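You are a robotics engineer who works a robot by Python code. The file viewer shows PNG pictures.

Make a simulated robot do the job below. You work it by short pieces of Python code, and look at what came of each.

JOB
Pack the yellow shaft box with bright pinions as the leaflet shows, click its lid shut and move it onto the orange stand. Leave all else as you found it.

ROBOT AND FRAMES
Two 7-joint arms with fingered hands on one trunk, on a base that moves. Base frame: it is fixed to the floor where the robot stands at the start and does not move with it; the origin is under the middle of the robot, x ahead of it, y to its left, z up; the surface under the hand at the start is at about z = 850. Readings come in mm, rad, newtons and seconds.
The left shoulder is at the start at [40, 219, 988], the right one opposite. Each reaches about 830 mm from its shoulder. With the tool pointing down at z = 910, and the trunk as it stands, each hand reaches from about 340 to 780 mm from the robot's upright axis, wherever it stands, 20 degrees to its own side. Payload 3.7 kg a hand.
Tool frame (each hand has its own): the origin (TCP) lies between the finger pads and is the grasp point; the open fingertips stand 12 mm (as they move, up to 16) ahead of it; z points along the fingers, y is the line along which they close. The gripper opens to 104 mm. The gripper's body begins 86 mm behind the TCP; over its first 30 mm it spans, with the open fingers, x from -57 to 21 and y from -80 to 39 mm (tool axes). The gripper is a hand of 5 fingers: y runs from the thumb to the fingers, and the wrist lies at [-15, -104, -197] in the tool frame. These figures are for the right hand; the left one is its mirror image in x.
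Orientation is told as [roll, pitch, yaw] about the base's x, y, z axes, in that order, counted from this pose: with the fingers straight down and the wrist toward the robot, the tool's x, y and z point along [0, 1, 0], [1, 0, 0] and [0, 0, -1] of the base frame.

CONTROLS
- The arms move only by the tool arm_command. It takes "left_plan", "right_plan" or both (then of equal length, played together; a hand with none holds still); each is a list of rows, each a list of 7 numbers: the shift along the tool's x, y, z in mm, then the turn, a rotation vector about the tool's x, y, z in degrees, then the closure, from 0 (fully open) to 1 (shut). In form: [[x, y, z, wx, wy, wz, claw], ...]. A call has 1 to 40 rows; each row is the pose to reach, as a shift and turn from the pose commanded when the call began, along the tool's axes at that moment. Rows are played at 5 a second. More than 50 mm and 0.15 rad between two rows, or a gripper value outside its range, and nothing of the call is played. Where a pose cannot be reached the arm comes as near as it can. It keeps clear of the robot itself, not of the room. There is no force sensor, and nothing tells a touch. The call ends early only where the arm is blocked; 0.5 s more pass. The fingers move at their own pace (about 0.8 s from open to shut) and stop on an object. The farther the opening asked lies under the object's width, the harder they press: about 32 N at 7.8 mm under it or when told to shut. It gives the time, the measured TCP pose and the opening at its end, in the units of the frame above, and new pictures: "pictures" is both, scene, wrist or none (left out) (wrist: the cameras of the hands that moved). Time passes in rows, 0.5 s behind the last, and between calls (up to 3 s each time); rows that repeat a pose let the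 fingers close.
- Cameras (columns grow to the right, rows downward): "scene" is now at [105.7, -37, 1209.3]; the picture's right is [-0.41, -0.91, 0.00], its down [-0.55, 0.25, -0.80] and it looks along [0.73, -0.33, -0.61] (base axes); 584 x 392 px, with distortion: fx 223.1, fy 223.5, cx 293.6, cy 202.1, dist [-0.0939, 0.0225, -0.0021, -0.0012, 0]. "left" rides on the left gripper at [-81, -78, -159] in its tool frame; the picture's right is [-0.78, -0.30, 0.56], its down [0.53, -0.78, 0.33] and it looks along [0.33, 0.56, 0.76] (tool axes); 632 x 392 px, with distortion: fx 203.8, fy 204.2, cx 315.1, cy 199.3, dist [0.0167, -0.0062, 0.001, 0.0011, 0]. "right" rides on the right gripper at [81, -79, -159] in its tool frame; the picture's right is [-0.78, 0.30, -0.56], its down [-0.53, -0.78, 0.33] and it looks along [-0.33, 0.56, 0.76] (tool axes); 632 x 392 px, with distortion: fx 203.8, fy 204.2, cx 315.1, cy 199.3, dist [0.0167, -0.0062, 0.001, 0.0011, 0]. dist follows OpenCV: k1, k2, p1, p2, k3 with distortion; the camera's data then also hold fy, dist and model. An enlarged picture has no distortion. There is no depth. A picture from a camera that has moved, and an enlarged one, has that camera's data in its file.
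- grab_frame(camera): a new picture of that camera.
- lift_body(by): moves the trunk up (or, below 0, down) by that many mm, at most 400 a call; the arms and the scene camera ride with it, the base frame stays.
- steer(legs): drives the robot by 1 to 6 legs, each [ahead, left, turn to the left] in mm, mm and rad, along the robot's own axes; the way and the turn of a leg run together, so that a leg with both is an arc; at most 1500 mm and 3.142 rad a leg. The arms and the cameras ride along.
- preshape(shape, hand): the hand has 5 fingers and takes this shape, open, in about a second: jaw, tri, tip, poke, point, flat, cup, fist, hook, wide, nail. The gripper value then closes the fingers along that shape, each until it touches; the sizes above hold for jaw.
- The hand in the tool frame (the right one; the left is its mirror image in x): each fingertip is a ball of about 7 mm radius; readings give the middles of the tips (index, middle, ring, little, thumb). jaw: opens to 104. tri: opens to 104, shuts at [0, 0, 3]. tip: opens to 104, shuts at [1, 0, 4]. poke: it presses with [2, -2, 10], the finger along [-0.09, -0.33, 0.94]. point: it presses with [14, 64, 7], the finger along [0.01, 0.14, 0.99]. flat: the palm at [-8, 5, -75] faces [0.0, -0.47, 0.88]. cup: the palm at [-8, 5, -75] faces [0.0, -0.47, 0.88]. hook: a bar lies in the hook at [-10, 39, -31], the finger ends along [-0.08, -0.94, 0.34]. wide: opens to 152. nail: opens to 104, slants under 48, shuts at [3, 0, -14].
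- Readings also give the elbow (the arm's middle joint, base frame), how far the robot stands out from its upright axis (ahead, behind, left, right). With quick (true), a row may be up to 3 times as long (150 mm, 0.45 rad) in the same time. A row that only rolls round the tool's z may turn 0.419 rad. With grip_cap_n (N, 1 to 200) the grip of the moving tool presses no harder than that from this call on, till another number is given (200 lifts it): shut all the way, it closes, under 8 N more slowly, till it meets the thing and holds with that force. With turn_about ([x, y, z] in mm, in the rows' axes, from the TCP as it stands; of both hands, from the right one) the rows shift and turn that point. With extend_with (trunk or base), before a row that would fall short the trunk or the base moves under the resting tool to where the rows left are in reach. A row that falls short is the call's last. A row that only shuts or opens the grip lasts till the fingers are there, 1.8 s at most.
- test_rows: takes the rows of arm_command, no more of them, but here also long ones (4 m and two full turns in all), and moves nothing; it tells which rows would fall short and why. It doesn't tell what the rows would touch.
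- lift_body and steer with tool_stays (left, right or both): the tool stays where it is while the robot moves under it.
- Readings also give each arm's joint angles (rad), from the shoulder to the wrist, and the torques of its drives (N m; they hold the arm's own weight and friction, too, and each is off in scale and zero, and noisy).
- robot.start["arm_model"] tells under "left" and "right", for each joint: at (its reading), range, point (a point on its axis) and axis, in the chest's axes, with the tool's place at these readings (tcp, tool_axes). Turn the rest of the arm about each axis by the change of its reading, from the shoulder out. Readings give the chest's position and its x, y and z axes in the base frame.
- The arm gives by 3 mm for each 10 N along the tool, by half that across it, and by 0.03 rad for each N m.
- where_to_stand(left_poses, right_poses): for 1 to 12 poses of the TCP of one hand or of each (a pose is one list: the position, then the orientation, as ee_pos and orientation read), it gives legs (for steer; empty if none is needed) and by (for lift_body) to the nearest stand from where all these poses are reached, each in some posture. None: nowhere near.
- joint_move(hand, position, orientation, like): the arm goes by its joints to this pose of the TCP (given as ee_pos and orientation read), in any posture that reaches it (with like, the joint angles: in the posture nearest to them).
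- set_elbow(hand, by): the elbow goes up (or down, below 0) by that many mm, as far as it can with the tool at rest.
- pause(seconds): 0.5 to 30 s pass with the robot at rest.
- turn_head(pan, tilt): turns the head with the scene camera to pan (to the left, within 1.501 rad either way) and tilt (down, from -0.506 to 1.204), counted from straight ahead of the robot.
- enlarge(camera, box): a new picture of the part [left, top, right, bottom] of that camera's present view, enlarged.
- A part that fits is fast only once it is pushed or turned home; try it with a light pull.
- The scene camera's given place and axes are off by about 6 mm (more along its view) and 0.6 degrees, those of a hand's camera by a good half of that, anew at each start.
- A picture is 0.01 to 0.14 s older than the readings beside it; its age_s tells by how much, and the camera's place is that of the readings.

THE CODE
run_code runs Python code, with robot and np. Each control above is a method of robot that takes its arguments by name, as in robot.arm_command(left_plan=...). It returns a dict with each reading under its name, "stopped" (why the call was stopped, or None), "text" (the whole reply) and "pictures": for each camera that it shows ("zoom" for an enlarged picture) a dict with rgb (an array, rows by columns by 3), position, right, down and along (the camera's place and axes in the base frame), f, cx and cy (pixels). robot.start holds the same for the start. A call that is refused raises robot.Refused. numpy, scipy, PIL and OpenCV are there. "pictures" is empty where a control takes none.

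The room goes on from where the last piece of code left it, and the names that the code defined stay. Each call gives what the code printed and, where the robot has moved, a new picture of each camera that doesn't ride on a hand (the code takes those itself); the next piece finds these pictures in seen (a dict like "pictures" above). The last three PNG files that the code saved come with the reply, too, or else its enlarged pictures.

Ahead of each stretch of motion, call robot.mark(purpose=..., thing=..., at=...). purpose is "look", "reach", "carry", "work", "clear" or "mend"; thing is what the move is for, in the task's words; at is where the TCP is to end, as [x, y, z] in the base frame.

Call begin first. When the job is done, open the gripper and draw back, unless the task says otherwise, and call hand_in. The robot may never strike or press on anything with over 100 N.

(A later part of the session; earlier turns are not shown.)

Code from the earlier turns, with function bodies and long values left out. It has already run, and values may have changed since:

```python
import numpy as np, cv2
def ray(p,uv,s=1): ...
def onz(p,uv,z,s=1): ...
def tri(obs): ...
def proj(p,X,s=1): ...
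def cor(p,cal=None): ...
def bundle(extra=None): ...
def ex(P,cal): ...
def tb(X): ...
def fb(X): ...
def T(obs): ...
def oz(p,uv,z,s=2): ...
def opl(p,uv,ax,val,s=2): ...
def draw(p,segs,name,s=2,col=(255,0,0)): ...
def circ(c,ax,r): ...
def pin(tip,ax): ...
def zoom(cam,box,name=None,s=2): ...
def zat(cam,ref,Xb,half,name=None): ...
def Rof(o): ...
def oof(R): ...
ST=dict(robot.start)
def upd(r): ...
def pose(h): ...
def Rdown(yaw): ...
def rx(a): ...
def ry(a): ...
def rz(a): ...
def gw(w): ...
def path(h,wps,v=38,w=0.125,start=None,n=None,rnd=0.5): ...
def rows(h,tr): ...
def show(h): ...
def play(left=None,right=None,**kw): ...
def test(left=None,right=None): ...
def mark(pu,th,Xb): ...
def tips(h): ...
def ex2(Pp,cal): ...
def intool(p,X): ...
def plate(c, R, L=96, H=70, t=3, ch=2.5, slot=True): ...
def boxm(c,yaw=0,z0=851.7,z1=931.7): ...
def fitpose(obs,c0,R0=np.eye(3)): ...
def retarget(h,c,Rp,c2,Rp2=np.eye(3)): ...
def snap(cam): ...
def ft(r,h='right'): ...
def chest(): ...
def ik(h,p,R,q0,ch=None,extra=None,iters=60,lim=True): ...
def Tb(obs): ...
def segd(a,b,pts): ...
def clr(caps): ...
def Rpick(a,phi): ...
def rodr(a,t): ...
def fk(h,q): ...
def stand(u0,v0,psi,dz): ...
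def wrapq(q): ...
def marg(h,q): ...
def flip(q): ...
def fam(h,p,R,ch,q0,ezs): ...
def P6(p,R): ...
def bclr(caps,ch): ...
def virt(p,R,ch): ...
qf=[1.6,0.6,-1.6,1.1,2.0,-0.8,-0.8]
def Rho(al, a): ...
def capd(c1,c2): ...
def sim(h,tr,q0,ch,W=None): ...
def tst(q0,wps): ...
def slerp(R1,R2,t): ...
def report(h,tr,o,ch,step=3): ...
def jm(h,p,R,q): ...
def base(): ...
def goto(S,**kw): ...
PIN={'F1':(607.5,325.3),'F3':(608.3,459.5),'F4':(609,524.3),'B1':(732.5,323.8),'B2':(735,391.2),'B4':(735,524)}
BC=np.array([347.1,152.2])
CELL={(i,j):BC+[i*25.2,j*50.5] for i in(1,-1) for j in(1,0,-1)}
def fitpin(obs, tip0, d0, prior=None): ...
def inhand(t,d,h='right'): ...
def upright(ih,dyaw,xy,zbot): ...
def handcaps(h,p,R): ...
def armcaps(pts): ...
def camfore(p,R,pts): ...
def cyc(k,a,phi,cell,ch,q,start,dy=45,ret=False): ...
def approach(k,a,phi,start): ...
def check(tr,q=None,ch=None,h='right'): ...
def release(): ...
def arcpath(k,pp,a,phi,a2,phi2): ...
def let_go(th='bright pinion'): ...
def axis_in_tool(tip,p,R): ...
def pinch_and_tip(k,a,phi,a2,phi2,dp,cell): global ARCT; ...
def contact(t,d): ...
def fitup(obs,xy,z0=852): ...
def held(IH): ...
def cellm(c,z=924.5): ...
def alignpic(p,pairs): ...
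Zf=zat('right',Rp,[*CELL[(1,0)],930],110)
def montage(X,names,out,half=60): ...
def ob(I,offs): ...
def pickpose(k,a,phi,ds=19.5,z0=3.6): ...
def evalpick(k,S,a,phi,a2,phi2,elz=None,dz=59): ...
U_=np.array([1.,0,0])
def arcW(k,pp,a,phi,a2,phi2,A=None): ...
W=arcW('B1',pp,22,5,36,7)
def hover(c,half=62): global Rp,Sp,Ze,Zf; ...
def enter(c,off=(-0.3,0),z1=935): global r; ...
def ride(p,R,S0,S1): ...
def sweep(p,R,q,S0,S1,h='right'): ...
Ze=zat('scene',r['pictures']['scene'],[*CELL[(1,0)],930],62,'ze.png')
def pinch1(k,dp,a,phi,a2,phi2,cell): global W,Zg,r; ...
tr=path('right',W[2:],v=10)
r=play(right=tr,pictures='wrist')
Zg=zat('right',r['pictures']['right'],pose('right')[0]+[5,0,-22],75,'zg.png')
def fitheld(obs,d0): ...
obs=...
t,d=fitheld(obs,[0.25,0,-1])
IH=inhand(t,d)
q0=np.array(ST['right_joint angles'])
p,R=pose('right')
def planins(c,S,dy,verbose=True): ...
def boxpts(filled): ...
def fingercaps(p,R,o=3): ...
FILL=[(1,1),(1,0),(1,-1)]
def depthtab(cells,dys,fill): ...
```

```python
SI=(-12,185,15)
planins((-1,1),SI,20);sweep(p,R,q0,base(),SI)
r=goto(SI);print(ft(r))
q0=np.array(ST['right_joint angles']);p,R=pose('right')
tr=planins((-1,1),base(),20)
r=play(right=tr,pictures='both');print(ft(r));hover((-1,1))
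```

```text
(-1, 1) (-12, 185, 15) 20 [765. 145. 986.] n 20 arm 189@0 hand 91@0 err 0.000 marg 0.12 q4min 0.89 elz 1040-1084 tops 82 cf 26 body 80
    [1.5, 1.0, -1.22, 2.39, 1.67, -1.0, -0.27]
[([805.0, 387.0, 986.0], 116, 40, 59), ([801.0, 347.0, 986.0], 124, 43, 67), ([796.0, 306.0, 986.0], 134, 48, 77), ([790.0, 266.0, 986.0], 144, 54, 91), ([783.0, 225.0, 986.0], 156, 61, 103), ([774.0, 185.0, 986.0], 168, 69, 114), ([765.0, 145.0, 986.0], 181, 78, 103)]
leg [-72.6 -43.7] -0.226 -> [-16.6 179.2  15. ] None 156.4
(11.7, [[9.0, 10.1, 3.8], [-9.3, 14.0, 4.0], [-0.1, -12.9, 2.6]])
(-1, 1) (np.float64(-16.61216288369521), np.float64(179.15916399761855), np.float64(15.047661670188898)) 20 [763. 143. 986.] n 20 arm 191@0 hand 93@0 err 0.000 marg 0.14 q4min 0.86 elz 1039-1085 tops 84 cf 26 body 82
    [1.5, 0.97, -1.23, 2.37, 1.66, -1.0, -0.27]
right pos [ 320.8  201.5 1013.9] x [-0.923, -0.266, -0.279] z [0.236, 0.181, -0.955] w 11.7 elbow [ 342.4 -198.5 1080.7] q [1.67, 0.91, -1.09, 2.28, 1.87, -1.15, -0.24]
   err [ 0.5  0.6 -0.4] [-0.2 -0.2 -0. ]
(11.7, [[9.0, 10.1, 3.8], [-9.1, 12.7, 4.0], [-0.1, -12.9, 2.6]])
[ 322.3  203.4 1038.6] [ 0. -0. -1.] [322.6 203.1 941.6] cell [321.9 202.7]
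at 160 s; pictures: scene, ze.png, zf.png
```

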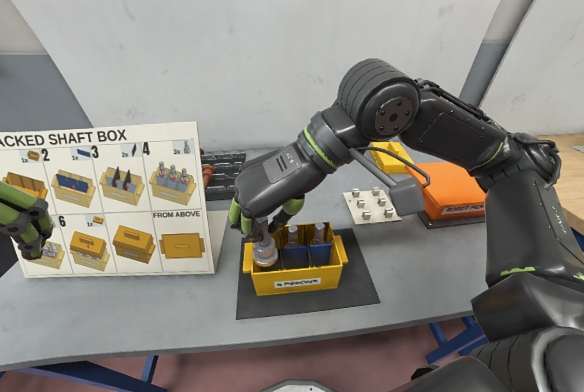

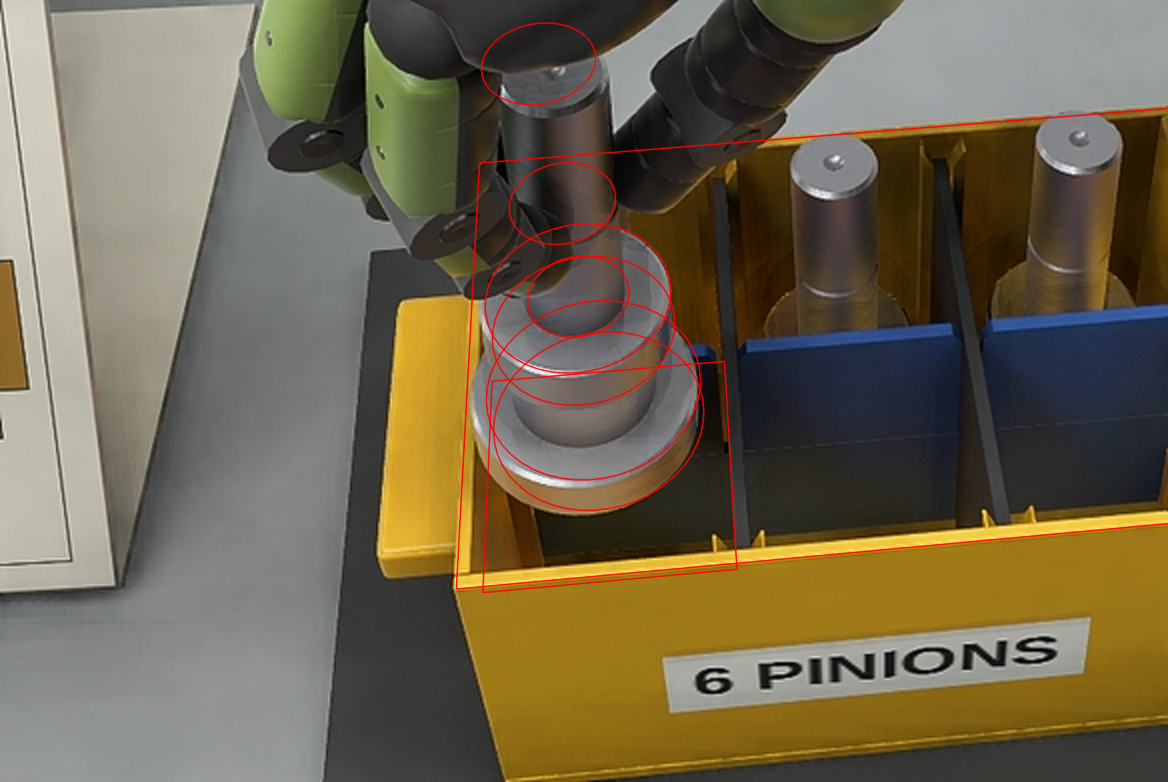

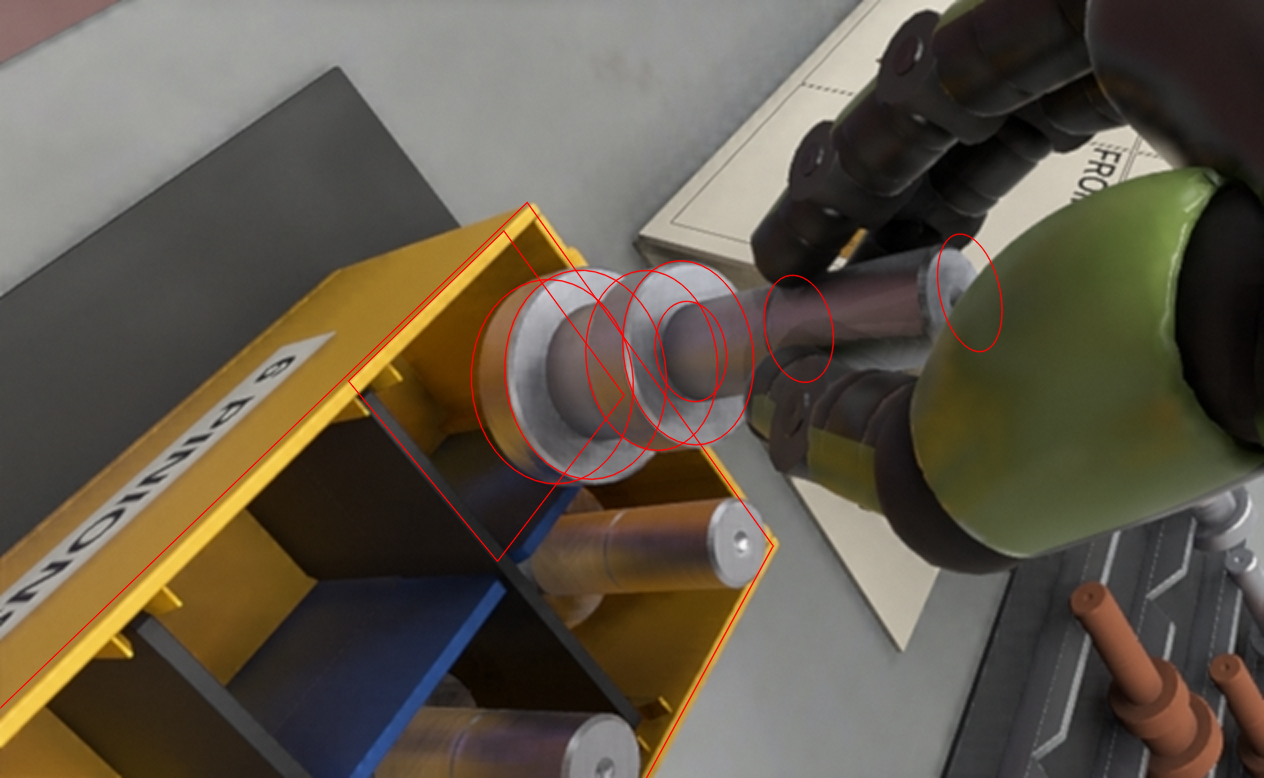

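```python
t,d=held(IH)
obs=[(Zf,(87,20.7),np.array([(508,375),(522,305),(575,268),(535,445),(605,484),(648,455)])),
(Zf,(59.5,16.7),np.array([(625,345),(640,288),(685,262),(650,415),(703,446),(740,425)])),
(Zf,(0,0),np.array([(960,297)])),(Ze,(0,0),np.array([(555,70)])),
(Ze,(87,20.7),np.array([(471,400),(500,460),(575,486),(655,462),(698,395)])),
(Ze,(59.5,16.7),np.array([(480,310),(510,360),(570,377),(640,353),(672,295)]))]
t3,d3=fitpin(obs,t,d)
```

```text
tip [ 321.2  201.  1038. ] dir [0.028, 0.046, -0.999] bottom [323.9 205.5 941.1] rms 3.4
at 160 s; pictures: none, as the robot has not moved
```

```python
tm=np.array([321,200.8,1038]);dm=np.array([2,4.2,-97]);dm/=np.linalg.norm(dm)
IH=inhand(tm,dm);enter((-1,1),off=(0.7,0))
```

```text
[ 321.9  202.4 1007.9]
right pos [321.4 202.4 981.5] x [-0.928, -0.278, -0.248] z [0.214, 0.147, -0.966] w 12.0 elbow [ 349.8 -197.6 1067.8] q [1.61, 0.9, -1.14, 2.29, 1.82, -1.14, -0.24]
   err [-0.4 -0.  -1.4] [0.4 0.1 0.2]
(12.0, [[9.0, 10.1, 3.8], [-7.6, 13.0, 3.1], [-0.1, -12.9, 2.6]])
[ 322.2  202.5 1005.6] [-0.  0. -1.] [322.  203.2 908.6]
at 161 s; pictures: scene, ze.png, zf.png
```

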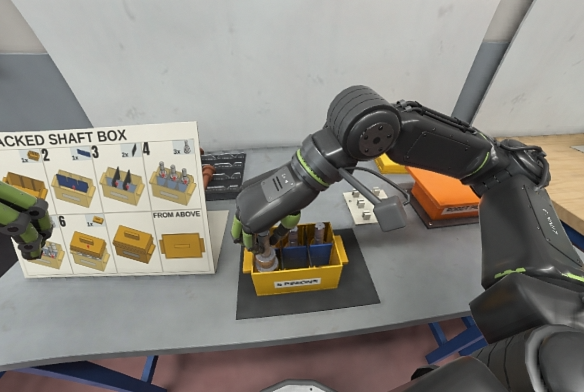

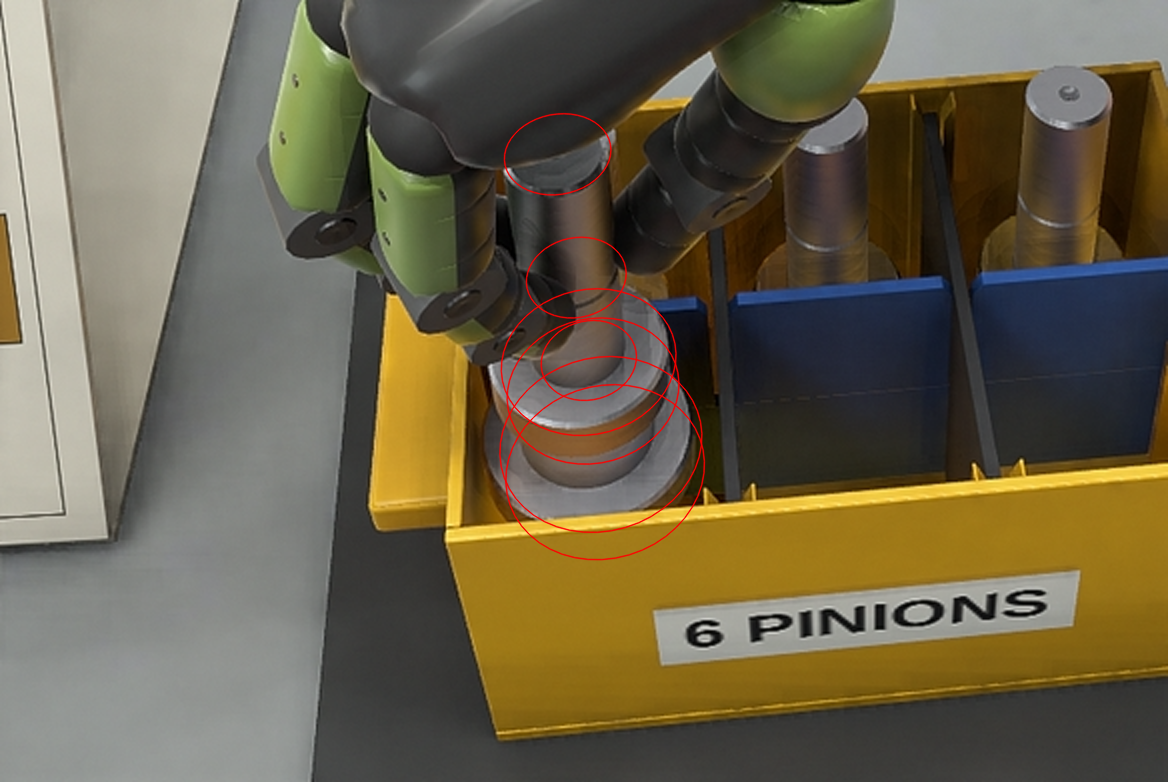

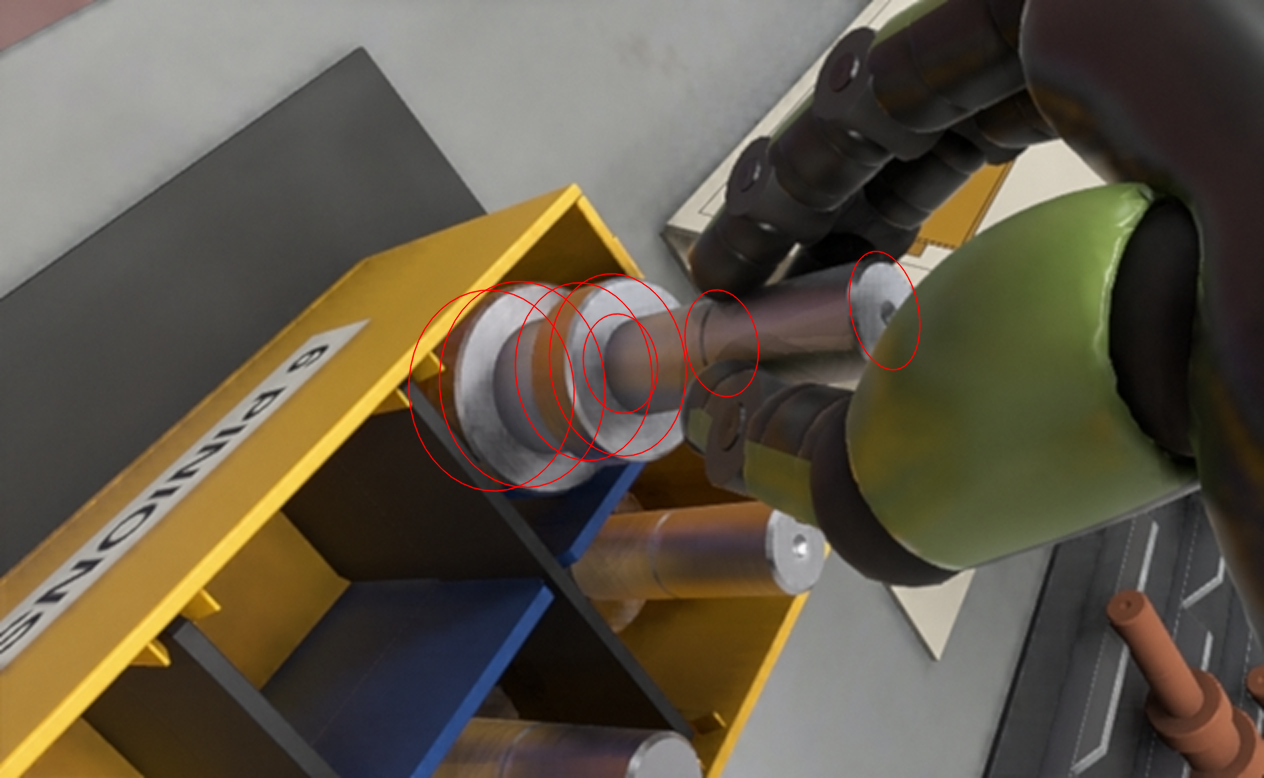

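```python
p,R=pose('right')
r=play(right=path('right',[([p[0]+1.0,p[1]-1.3,932.5],R,None)],v=17),pictures='both');print(ft(r))
t,d=held(IH);print(t+97*d)
zat('scene',r['pictures']['scene'],[*CELL[(-1,1)],930],45,'ze.png')
def evalpick(k,S,a,phi,a2,phi2,elz=1035):
    ch=stand(*S,59);pp,R=pickpose(k,a,phi,ds=20)
    q,e,pts=ik('right',pp,R,qf,ch,extra=elz)
    if e>1e-3: print(k,S,a,phi,'no');return
    tr=[(pp,R,1)]+path('right',arcW(k,pp,a,phi,a2,phi2),start=(pp,R,1),v=10)
    print(k,S,a,phi,a2,phi2,end=' ');return check(tr,q,ch)
for S in [(38,245,28),(35,280,31),(35,315,33),(30,330,38)]:
    for a,phi,a2,phi2 in[(8,5,8,8),(14,5,14,8),(18,5,18,8),(14,10,14,10),(18,0,18,5)]:
        evalpick('F4',S,a,phi,a2,phi2)
for S in [(35,315,33),(30,330,38),(30,360,38)]:
    for a,phi,a2,phi2 in[(22,5,32,7),(22,8,36,10)]:
        evalpick('B4',S,a,phi,a2,phi2)
```

```text
right pos [323.7 200.9 933.1] x [-0.929, -0.278, -0.245] z [0.211, 0.147, -0.966] w 12.0 elbow [ 338.4 -210.6 1048.7] q [1.54, 0.95, -1.23, 2.34, 1.71, -1.05, -0.26]
   err [ 1.3 -0.1  0.6] [0.  0.2 0. ]
(12.0, [[9.0, 10.1, 3.8], [-7.6, 13.0, 3.1], [-0.1, -12.9, 2.6]])
[324.  201.7 860.2]
F4 (38, 245, 28) 8 5 8 8 n 16 arm 0@15 hand 28@0 err 0.000 marg 0.19 q4min 0.22 elz 1035-1104 tops 38 cf 16 body 377
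F4 (38, 245, 28) 14 5 14 8 n 16 arm 23@15 hand 14@0 err 0.000 marg 0.58 q4min 0.62 elz 1035-1088 tops 37 cf 30 body 364
F4 (38, 245, 28) 18 5 18 8 n 16 arm 25@15 hand 8@1 err 0.000 marg 0.64 q4min 0.76 elz 1035-1083 tops 37 cf 34 body 355
F4 (38, 245, 28) 14 10 14 10 n 16 arm 31@15 hand 4@0 err 0.000 marg 0.63 q4min 0.68 elz 1034-1087 tops 37 cf 32 body 358
F4 (38, 245, 28) 18 0 18 5 n 16 arm 15@15 hand 17@2 err 0.000 marg 0.59 q4min 0.68 elz 1035-1085 tops 39 cf 31 body 360
F4 (35, 280, 31) 8 5 8 8 n 16 arm 35@15 hand 28@0 err 0.000 marg 0.69 q4min 0.73 elz 1035-1085 tops 40 cf 28 body 357
F4 (35, 280, 31) 14 5 14 8 n 16 arm 38@15 hand 14@0 err 0.000 marg 0.83 q4min 0.90 elz 1034-1080 tops 39 cf 34 body 344
F4 (35, 280, 31) 18 5 18 8 n 16 arm 34@2 hand 8@1 err 0.000 marg 0.87 q4min 1.00 elz 1035-1078 tops 39 cf 37 body 336
F4 (35, 280, 31) 14 10 14 10 n 16 arm 43@15 hand 4@0 err 0.000 marg 0.86 q4min 0.94 elz 1034-1082 tops 38 cf 35 body 338
F4 (35, 280, 31) 18 0 18 5 n 16 arm 27@2 hand 17@2 err 0.000 marg 0.82 q4min 0.95 elz 1035-1078 tops 40 cf 35 body 342
F4 (35, 315, 33) 8 5 8 8 n 16 arm 46@15 hand 28@0 err 0.000 marg 0.84 q4min 0.95 elz 1034-1079 tops 38 cf 31 body 338
F4 (35, 315, 33) 14 5 14 8 n 16 arm 42@3 hand 14@0 err 0.000 marg 0.92 q4min 1.09 elz 1034-1075 tops 38 cf 35 body 324
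F4 (35, 315, 33) 18 5 18 8 n 16 arm 35@2 hand 8@1 err 0.000 marg 0.96 q4min 1.18 elz 1034-1074 tops 39 cf 38 body 315
F4 (35, 315, 33) 14 10 14 10 n 16 arm 47@3 hand 4@0 err 0.000 marg 0.97 q4min 1.12 elz 1034-1078 tops 41 cf 36 body 319
F4 (35, 315, 33) 18 0 18 5 n 16 arm 30@2 hand 17@2 err 0.000 marg 0.89 q4min 1.14 elz 1034-1074 tops 38 cf 36 body 320
F4 (30, 330, 38) 8 5 8 8 n 16 arm 53@15 hand 28@0 err 0.000 marg 0.84 q4min 1.10 elz 1034-1074 tops 38 cf 32 body 330
F4 (30, 330, 38) 14 5 14 8 n 16 arm 43@3 hand 14@0 err 0.000 marg 0.91 q4min 1.22 elz 1034-1071 tops 38 cf 36 body 315
F4 (30, 330, 38) 18 5 18 8 n 16 arm 37@2 hand 8@1 err 0.000 marg 0.91 q4min 1.30 elz 1035-1070 tops 38 cf 38 body 306
F4 (30, 330, 38) 14 10 14 10 n 16 arm 48@3 hand 4@0 err 0.000 marg 0.93 q4min 1.25 elz 1034-1073 tops 38 cf 37 body 311
F4 (30, 330, 38) 18 0 18 5 n 16 arm 32@2 hand 17@2 err 0.000 marg 0.88 q4min 1.27 elz 1035-1070 tops 38 cf 37 body 310
B4 (35, 315, 33) 22 5 32 7 n 15 arm 37@14 hand 40@14 err 0.000 marg 0.64 q4min 0.68 elz 1034-1080 tops 40 cf 31 body 423
B4 (35, 315, 33) 22 8 36 10 n 15 arm 52@14 hand 44@14 err 0.000 marg 0.81 q4min 0.84 elz 1034-1076 tops 38 cf 36 body 421
B4 (30, 330, 38) 22 5 32 7 n 15 arm 51@14 hand 40@14 err 0.000 marg 0.84 q4min 0.88 elz 1035-1075 tops 41 cf 33 body 416
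B4 (30, 330, 38) 22 8 36 10 n 15 arm 60@14 hand 44@14 err 0.000 marg 0.97 q4min 1.01 elz 1035-1072 tops 40 cf 37 body 415
B4 (30, 360, 38) 22 5 32 7 n 15 arm 51@14 hand 40@14 err 0.000 marg 0.93 q4min 0.97 elz 1035-1073 tops 38 cf 32 body 409
B4 (30, 360, 38) 22 8 36 10 n 15 arm 59@14 hand 44@14 err 0.000 marg 1.05 q4min 1.09 elz 1035-1070 tops 39 cf 37 body 408
at 163 s; pictures: scene, ze.png
```

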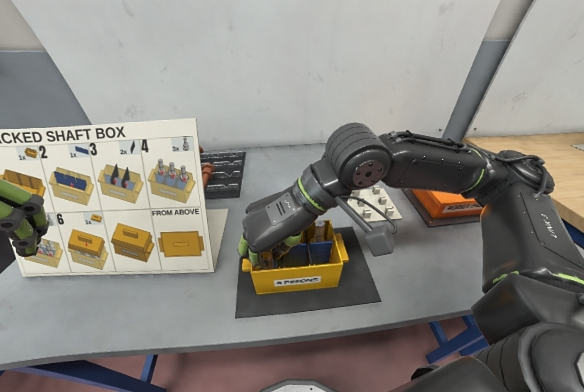

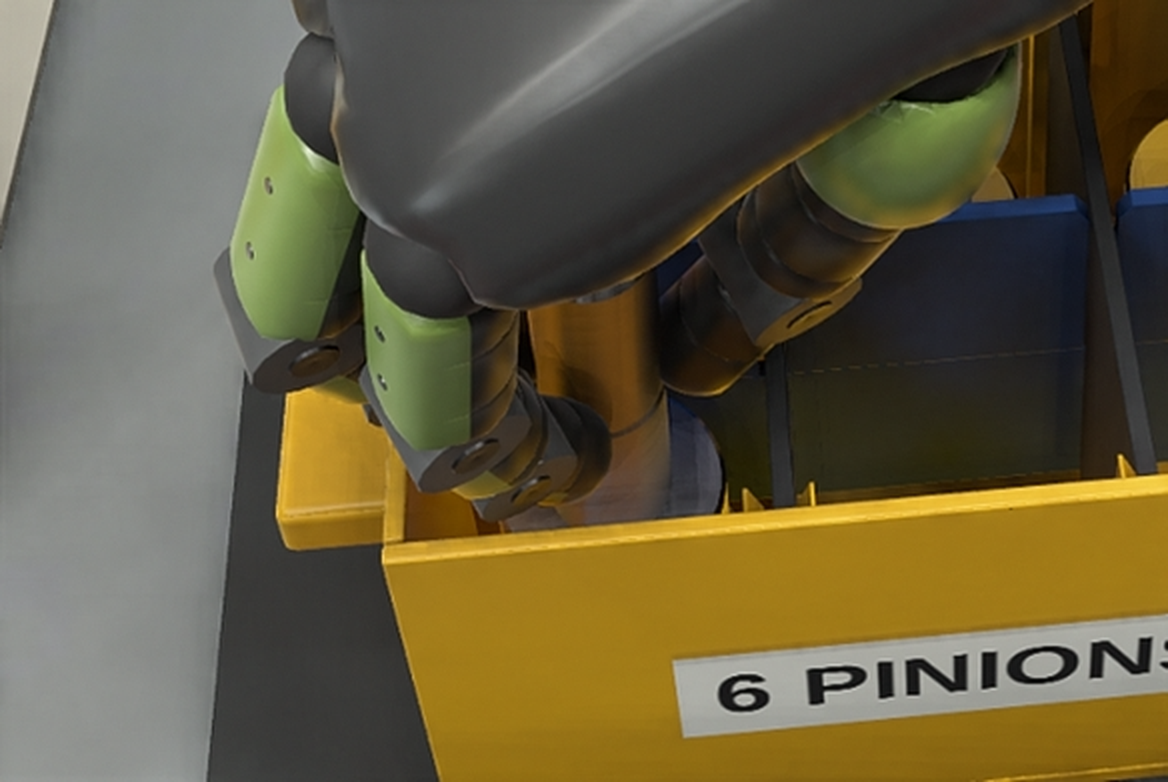

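```python
SB4=(28,332,38)
pp,Rk=pickpose('B4',22,5,ds=20.5)
pre,Rpre=ride(pp-52*Rk[:,2],Rk,SB4,base());print(pre)
tr0=release();tr1=path('right',[([400,165,1005],slerp(tr0[-1][1],Rpre,0.25),gw(30)),(pre,Rpre,gw(30))],start=tr0[-1],v=38)
q=check(tr0+tr1);sweep(pre,Rpre,q,base(),SB4);print(np.round(q,2))
chS=stand(*SB4,59)
tr2=path('right',[(pp,Rk,None)],start=(pp-52*Rk[:,2],Rk,gw(30)),v=15)+path('right',arcW('B4',pp,22,5,32,7),start=(pp,Rk,1),v=10)
q2=check(tr2,q,chS)
sweep(*pose('left'),np.array(ST['left_joint angles']),base(),SB4,'left')
```

```text
[714.4  70.6 930. ]
n 17 arm 213@16 hand 102@0 err 0.000 marg 0.18 q4min 1.13 elz 1042-1071 tops 64 cf 35 body 86
[([714.0, 71.0, 930.0], 216, 117, 66), ([727.0, 145.0, 930.0], 197, 105, 65), ([737.0, 220.0, 930.0], 181, 95, 91), ([744.0, 295.0, 930.0], 154, 90, 66), ([747.0, 369.0, 930.0], 120, 87, 45), ([747.0, 444.0, 930.0], 88, 88, 44), ([743.0, 517.0, 930.0], 64, 92, 44)]
[ 1.5  0.8 -1.3  1.1  1.6 -1.  -0.7]
n 19 arm 49@18 hand 40@18 err 0.000 marg 0.83 q4min 0.86 elz 1023-1066 tops 33 cf 31 body 401
[([240.0, 465.0, 1090.0], 305, 176, 340), ([227.0, 507.0, 1090.0], 318, 203, 357), ([214.0, 548.0, 1090.0], 329, 216, 374), ([200.0, 587.0, 1090.0], 345, 215, 391), ([185.0, 624.0, 1090.0], 365, 223, 407), ([169.0, 661.0, 1090.0], 387, 239, 424), ([152.0, 695.0, 1090.0], 411, 261, 440)]
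at 163 s; pictures: none, as the robot has not moved
```

```python
mark('clear','bright pinion',tr0[-1][0])
r=play(right=tr0)
mark('reach','bright pinion',pp)
r=play(right=path('right',[([400,165,1005],slerp(tr0[-1][1],Rpre,0.25),gw(30)),(pre,Rpre,gw(30))],v=38),pictures='scene')
Ze=zat('scene',r['pictures']['scene'],[*BC,930],62,'ze.png')
r=goto(SB4);show('right')
Rp=snap('right')
tB=np.array([*PIN['B4'],878.4])
Zg=zat('right',Rp,tB+[30,0,10],75);draw(Zg,pin(tB,U_)+[[x] for x in tips('right')[[0,1,4]]],'zg.png')
```

```text
right pos [324.6 201.5 968.3] x [-0.928, -0.279, -0.248] z [0.213, 0.148, -0.966] w 22.5 elbow [ 340.4 -201.4 1061.5] q [1.61, 0.92, -1.17, 2.3, 1.81, -1.11, -0.26]
   err [ 0.9  0.5 -0.6] [ 0.1 -0.2  0. ]
right pos [713.4  68.  931.9] x [-0.842, 0.388, -0.376] z [0.377, -0.076, -0.923] w 28.5 elbow [ 364.1 -165.8 1047.5] q [1.52, 0.79, -1.26, 1.16, 1.54, -1.0, -0.7]
   err [-1.  -2.6  1.9] [-0.3 -0.   0.1]
leg [108.9 117.7] 0.401 -> [ 27.8 332.5  38.6] None 170.5
right pos [742.1 517.3 931.9] x [-0.925, 0.025, -0.379] z [0.38, 0.079, -0.922] w 28.5 elbow [ 514.7  163.7 1047.9] q [1.52, 0.79, -1.26, 1.17, 1.54, -1.0, -0.7]
at 171 s; pictures: scene, ze.png, zg.png
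```

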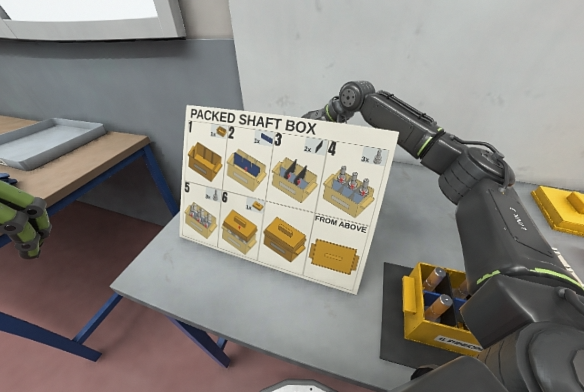

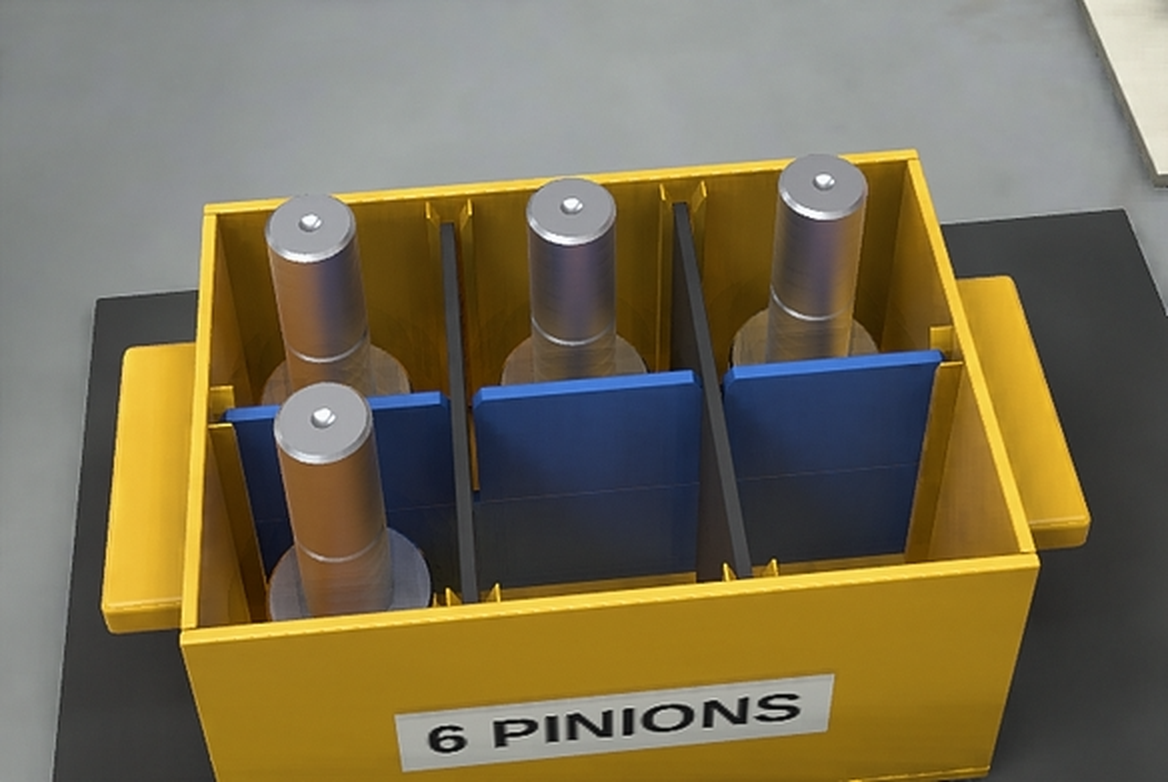

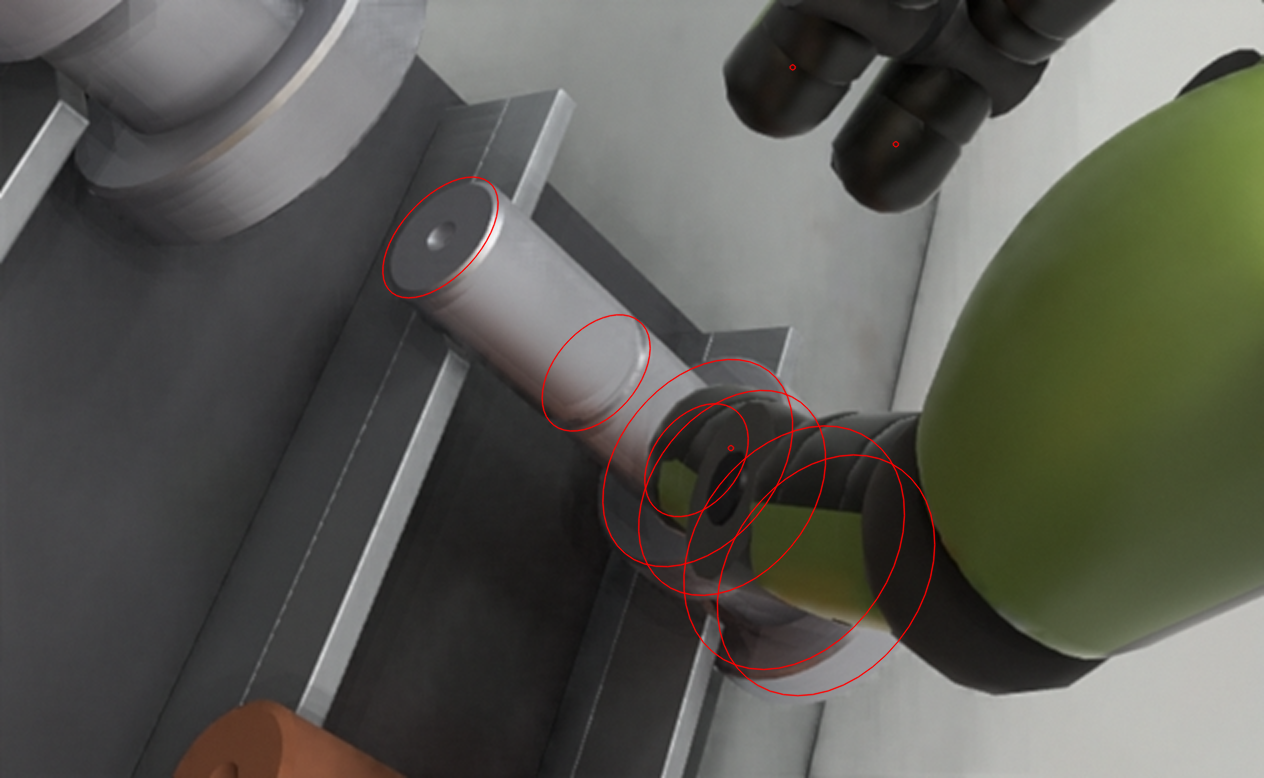

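```python
print(oz(Zg,(441,236),878.4),oz(Zg,(467,365),877.5),oz(Zg,(531,217),877.5))
PIN['B4']=tuple(oz(Zg,(441,236),878.4)[:2]);tB=np.array([*PIN['B4'],878.4])
pp,Rk=pickpose('B4',22,5,ds=20);pp[1]-=1.2;pp[2]-=0.3
tr=path('right',[(pp-14*Rk[:,2],Rk,gw(28)),(pp,Rk,gw(27))],v=16);check(tr)
r=play(right=tr,pictures='wrist');Rp=r['pictures']['right']
Zg=zat('right',Rp,tB+[30,0,10],75);draw(Zg,pin(tB,U_)+[[x] for x in tips('right')[[0,1,4]]],'zg.png')
contact(tB,U_);print(tips('right')[[0,1,4]])
```

```text
[735.  521.8 878.4] [747.8 510.7 877.5] [748.4 533.7 877.5]
n 5 arm 67@0 hand 73@4 err 0.000 marg 1.00 q4min 1.04 elz 1023-1042 tops 36 cf 35 body 396
right pos [762.5 520.  881.5] x [-0.928, 0.032, -0.37] z [0.372, 0.08, -0.925] w 26.9 elbow [ 512.   176.5 1023.7] q [1.43, 0.75, -1.24, 1.05, 1.56, -0.92, -0.8]
   err [ 0.1 -0.3 -0.1] [-0.1  0.2  0. ]
index s 21.4 dist 19.3 side 3.2 | middle s 36.7 dist 20.3 side -2.8 | thumb s 28.1 dist 22.8 side -0.5 | 
[[756.4 541.  876.9]
 [771.7 541.6 883. ]
 [763.1 499.1 876.9]]
at 172 s; pictures: scene, zg.png
```

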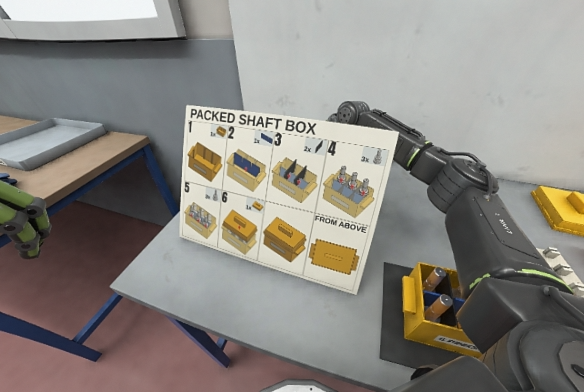

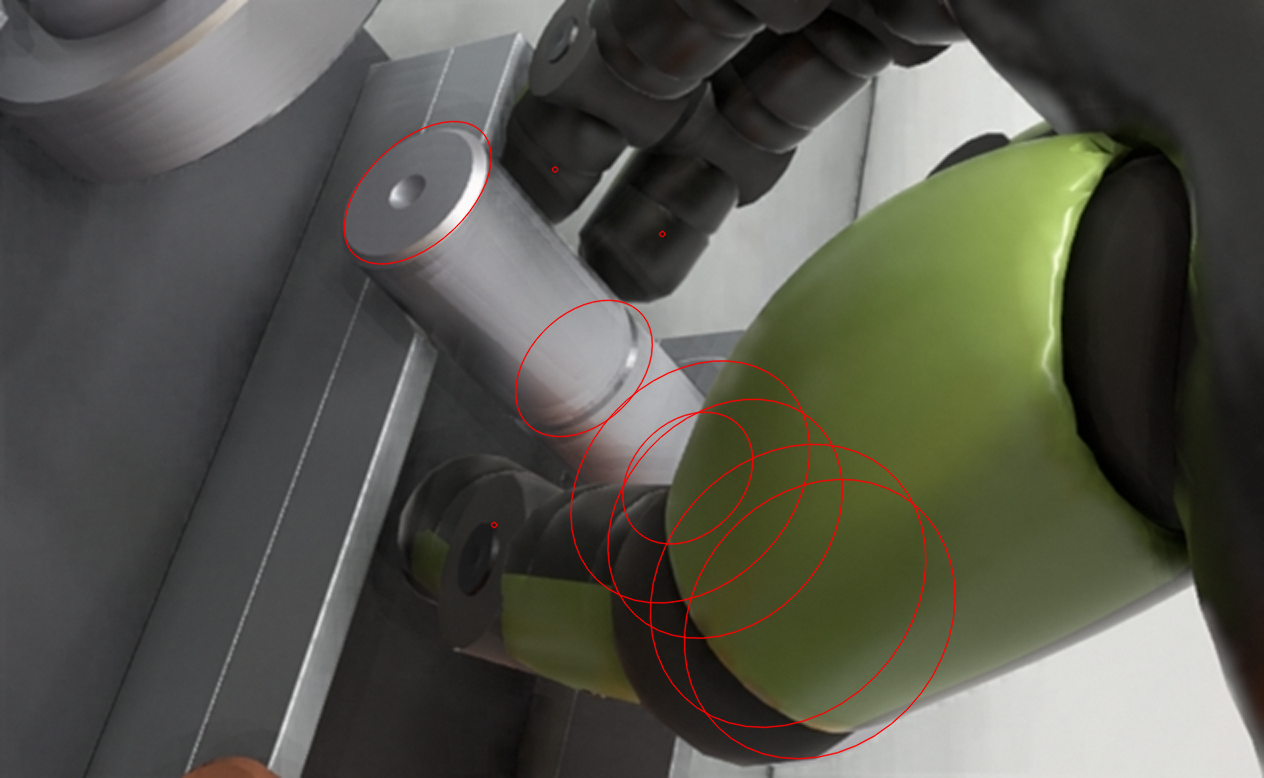

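```python
pinch1('B4',[0,0.2,0.0],22,5,32,7,(-1,0))
```

```text
right pos [762.3 520.2 881.5] x [-0.928, 0.031, -0.372] z [0.373, 0.075, -0.925] w 17.1 elbow [ 512.   176.5 1023.7] q [1.43, 0.75, -1.25, 1.05, 1.55, -0.92, -0.8]
   err [-0.2  0.1  0. ] [-0.3 -0.1 -0.1]
(17.1, [[7.8, 15.1, 3.3], [-8.9, 14.7, 3.7], [-0.4, -13.9, 1.3]])
right pos [774.7 520.  910.7] x [-0.914, 0.041, -0.404] z [0.406, 0.107, -0.907] w 15.5 elbow [ 514.1  180.8 1033.2] q [1.46, 0.74, -1.22, 1.02, 1.56, -0.94, -0.83]
   err [ 0.4 -0.2  0.2] [ 0.3 -0.   0.3]
(15.5, [[7.8, 15.5, 3.8], [-9.2, 13.0, 2.4], [1.3, -13.1, 2.4]])
at 175 s; pictures: scene, zg0.png, zg.png
```

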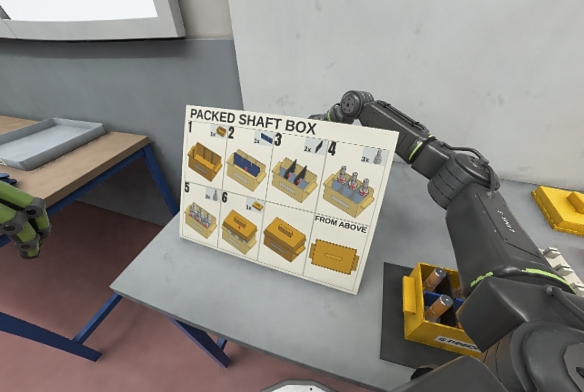

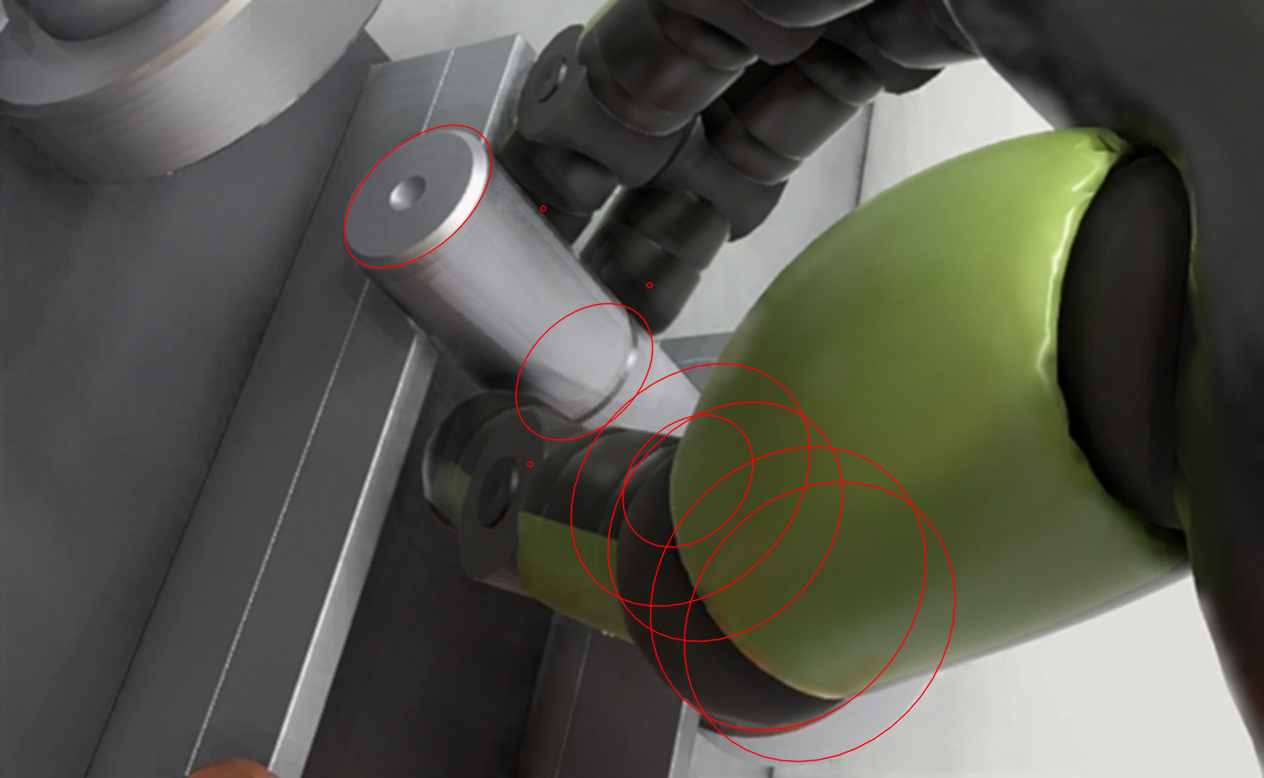

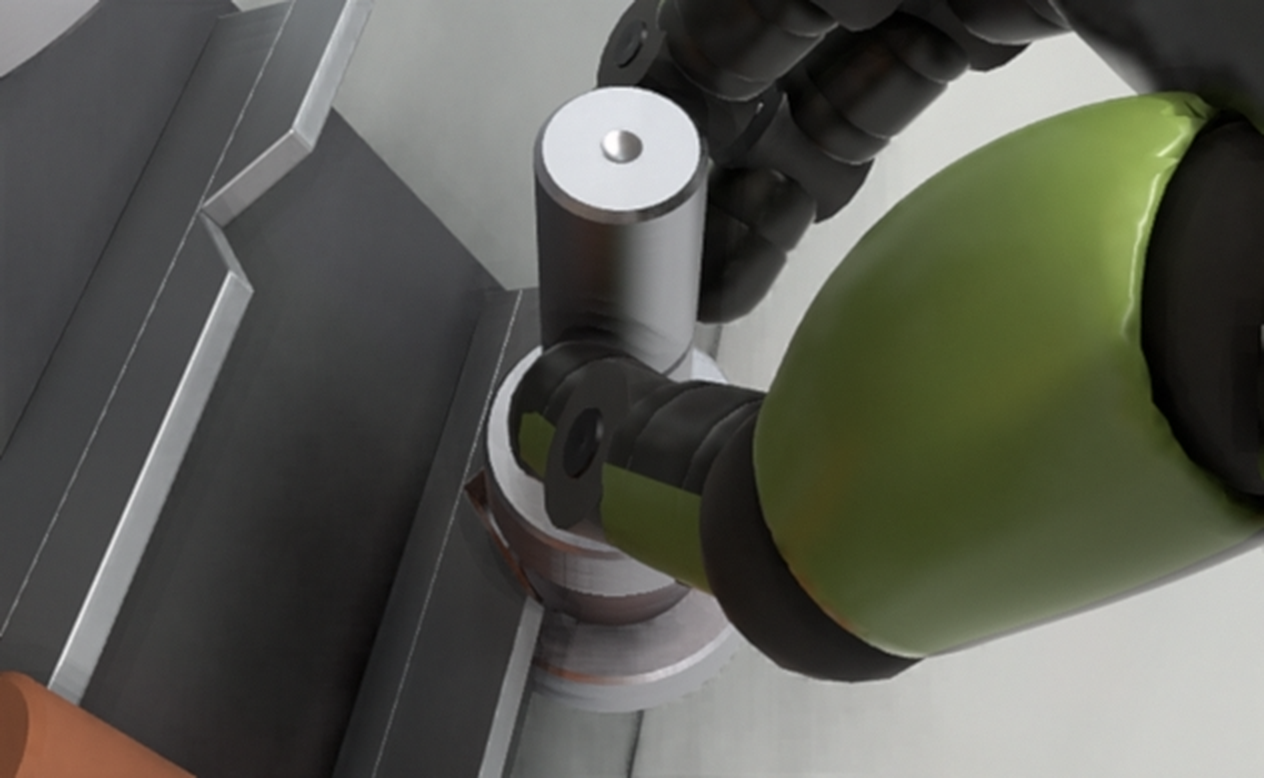

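```python
tr=path('right',W[2:],v=10);check(tr)
r=play(right=tr,pictures='wrist');print(ft(r))
Zg=zat('right',r['pictures']['right'],pose('right')[0]+[5,0,-22],75,'zg.png')
```

```text
n 11 arm 56@10 hand 40@10 err 0.000 marg 0.88 q4min 0.92 elz 1031-1063 tops 40 cf 32 body 422
right pos [804.2 520.4 984.5] x [-0.848, 0.066, -0.526] z [0.53, 0.103, -0.841] w 10.6 elbow [ 517.7  192.7 1063.5] q [1.6, 0.7, -1.22, 0.94, 1.5, -0.96, -0.87]
   err [-0.1  0.2 -1. ] [ 0.  -0.  -0.1]
(10.6, [[9.0, 16.2, 3.8], [-9.5, 10.1, 3.2], [-0.2, -9.6, 2.0]])
at 178 s; pictures: scene, zg.png
```

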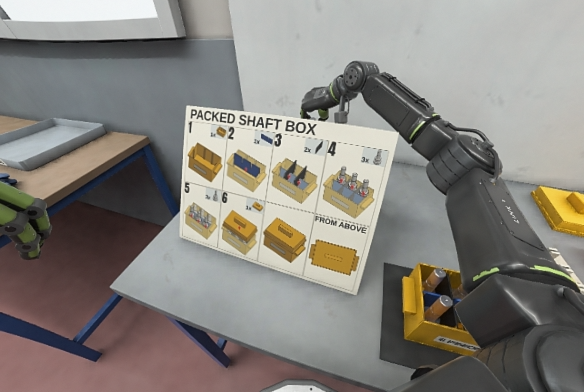

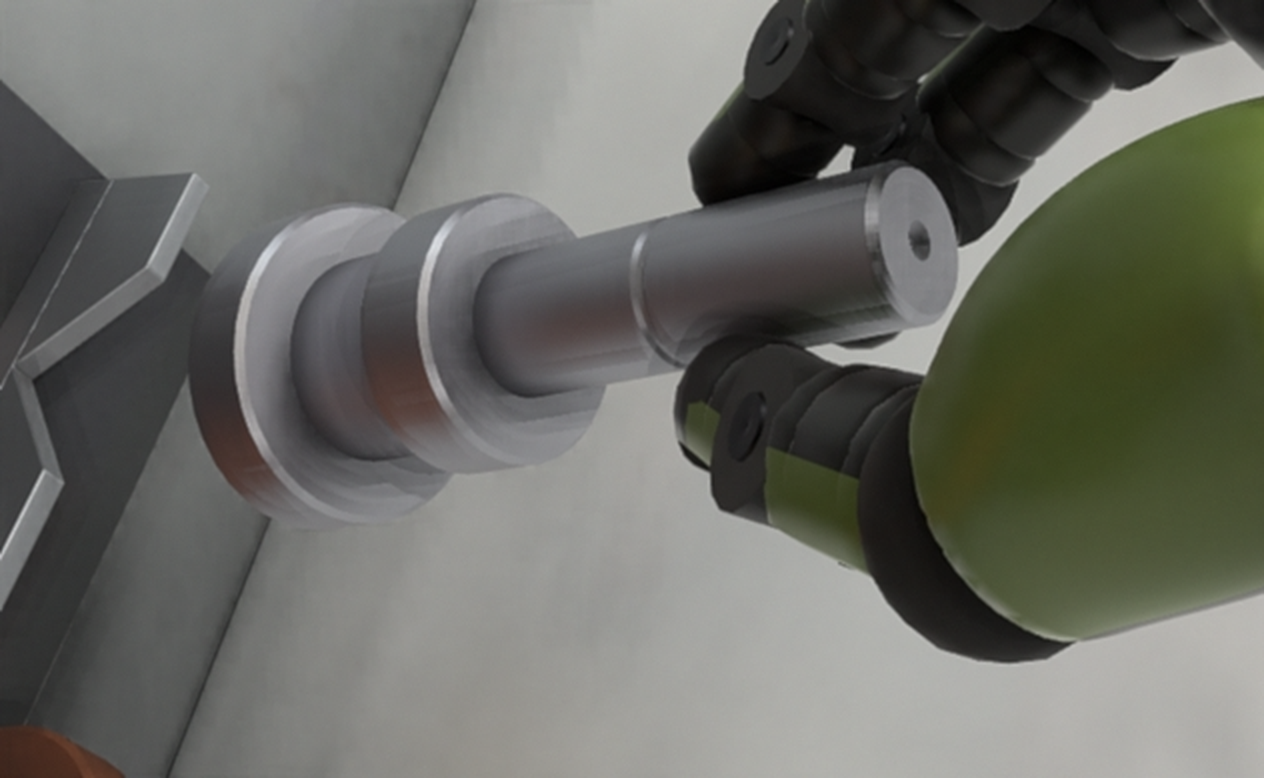

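```python
obs=[(Zg,(0,0),np.array([(919,240)])),
(Zg,(59.5,16.7),np.array([(417,310),(440,230),(500,194),(445,410),(515,467),(560,222),(590,425)])),
(Zg,(87,20.7),np.array([(234,355),(262,255),(345,203),(265,465),(355,523),(430,497)]))]
t,d=fitheld(obs,[0.25,0,-1]);IH=inhand(t,d);print(IH[:2],t+97*d)
FILL.append((-1,1))
depthtab([(-1,0),(-1,-1)],(10,20,30,40),FILL)
```

```text
tip [ 797.   524.5 1001.9] dir [0.225, -0.014, -0.974] bottom [818.8 523.1 907.4] rms 2.9
scale 1.004 [ 797.5  524.9 1001.7]
index s 22.6 dist 13.6 side 4.5 | middle s 16.9 dist 14.1 side -12.7 | thumb s 21.4 dist 13.9 side -3.6 | 
(array([ -3.1,   6.5, -17.5]), array([ 0.3, -0.1,  0.9])) [819.4 523.5 907.2]
(-1, 0) [(10, np.float64(4.0)), (20, np.float64(3.0)), (30, np.float64(1.0)), (40, np.float64(0.0))]
(-1, -1) [(10, np.float64(11.0)), (20, np.float64(10.0)), (30, np.float64(7.0)), (40, np.float64(4.0))]
at 178 s; pictures: none, as the robot has not moved
```

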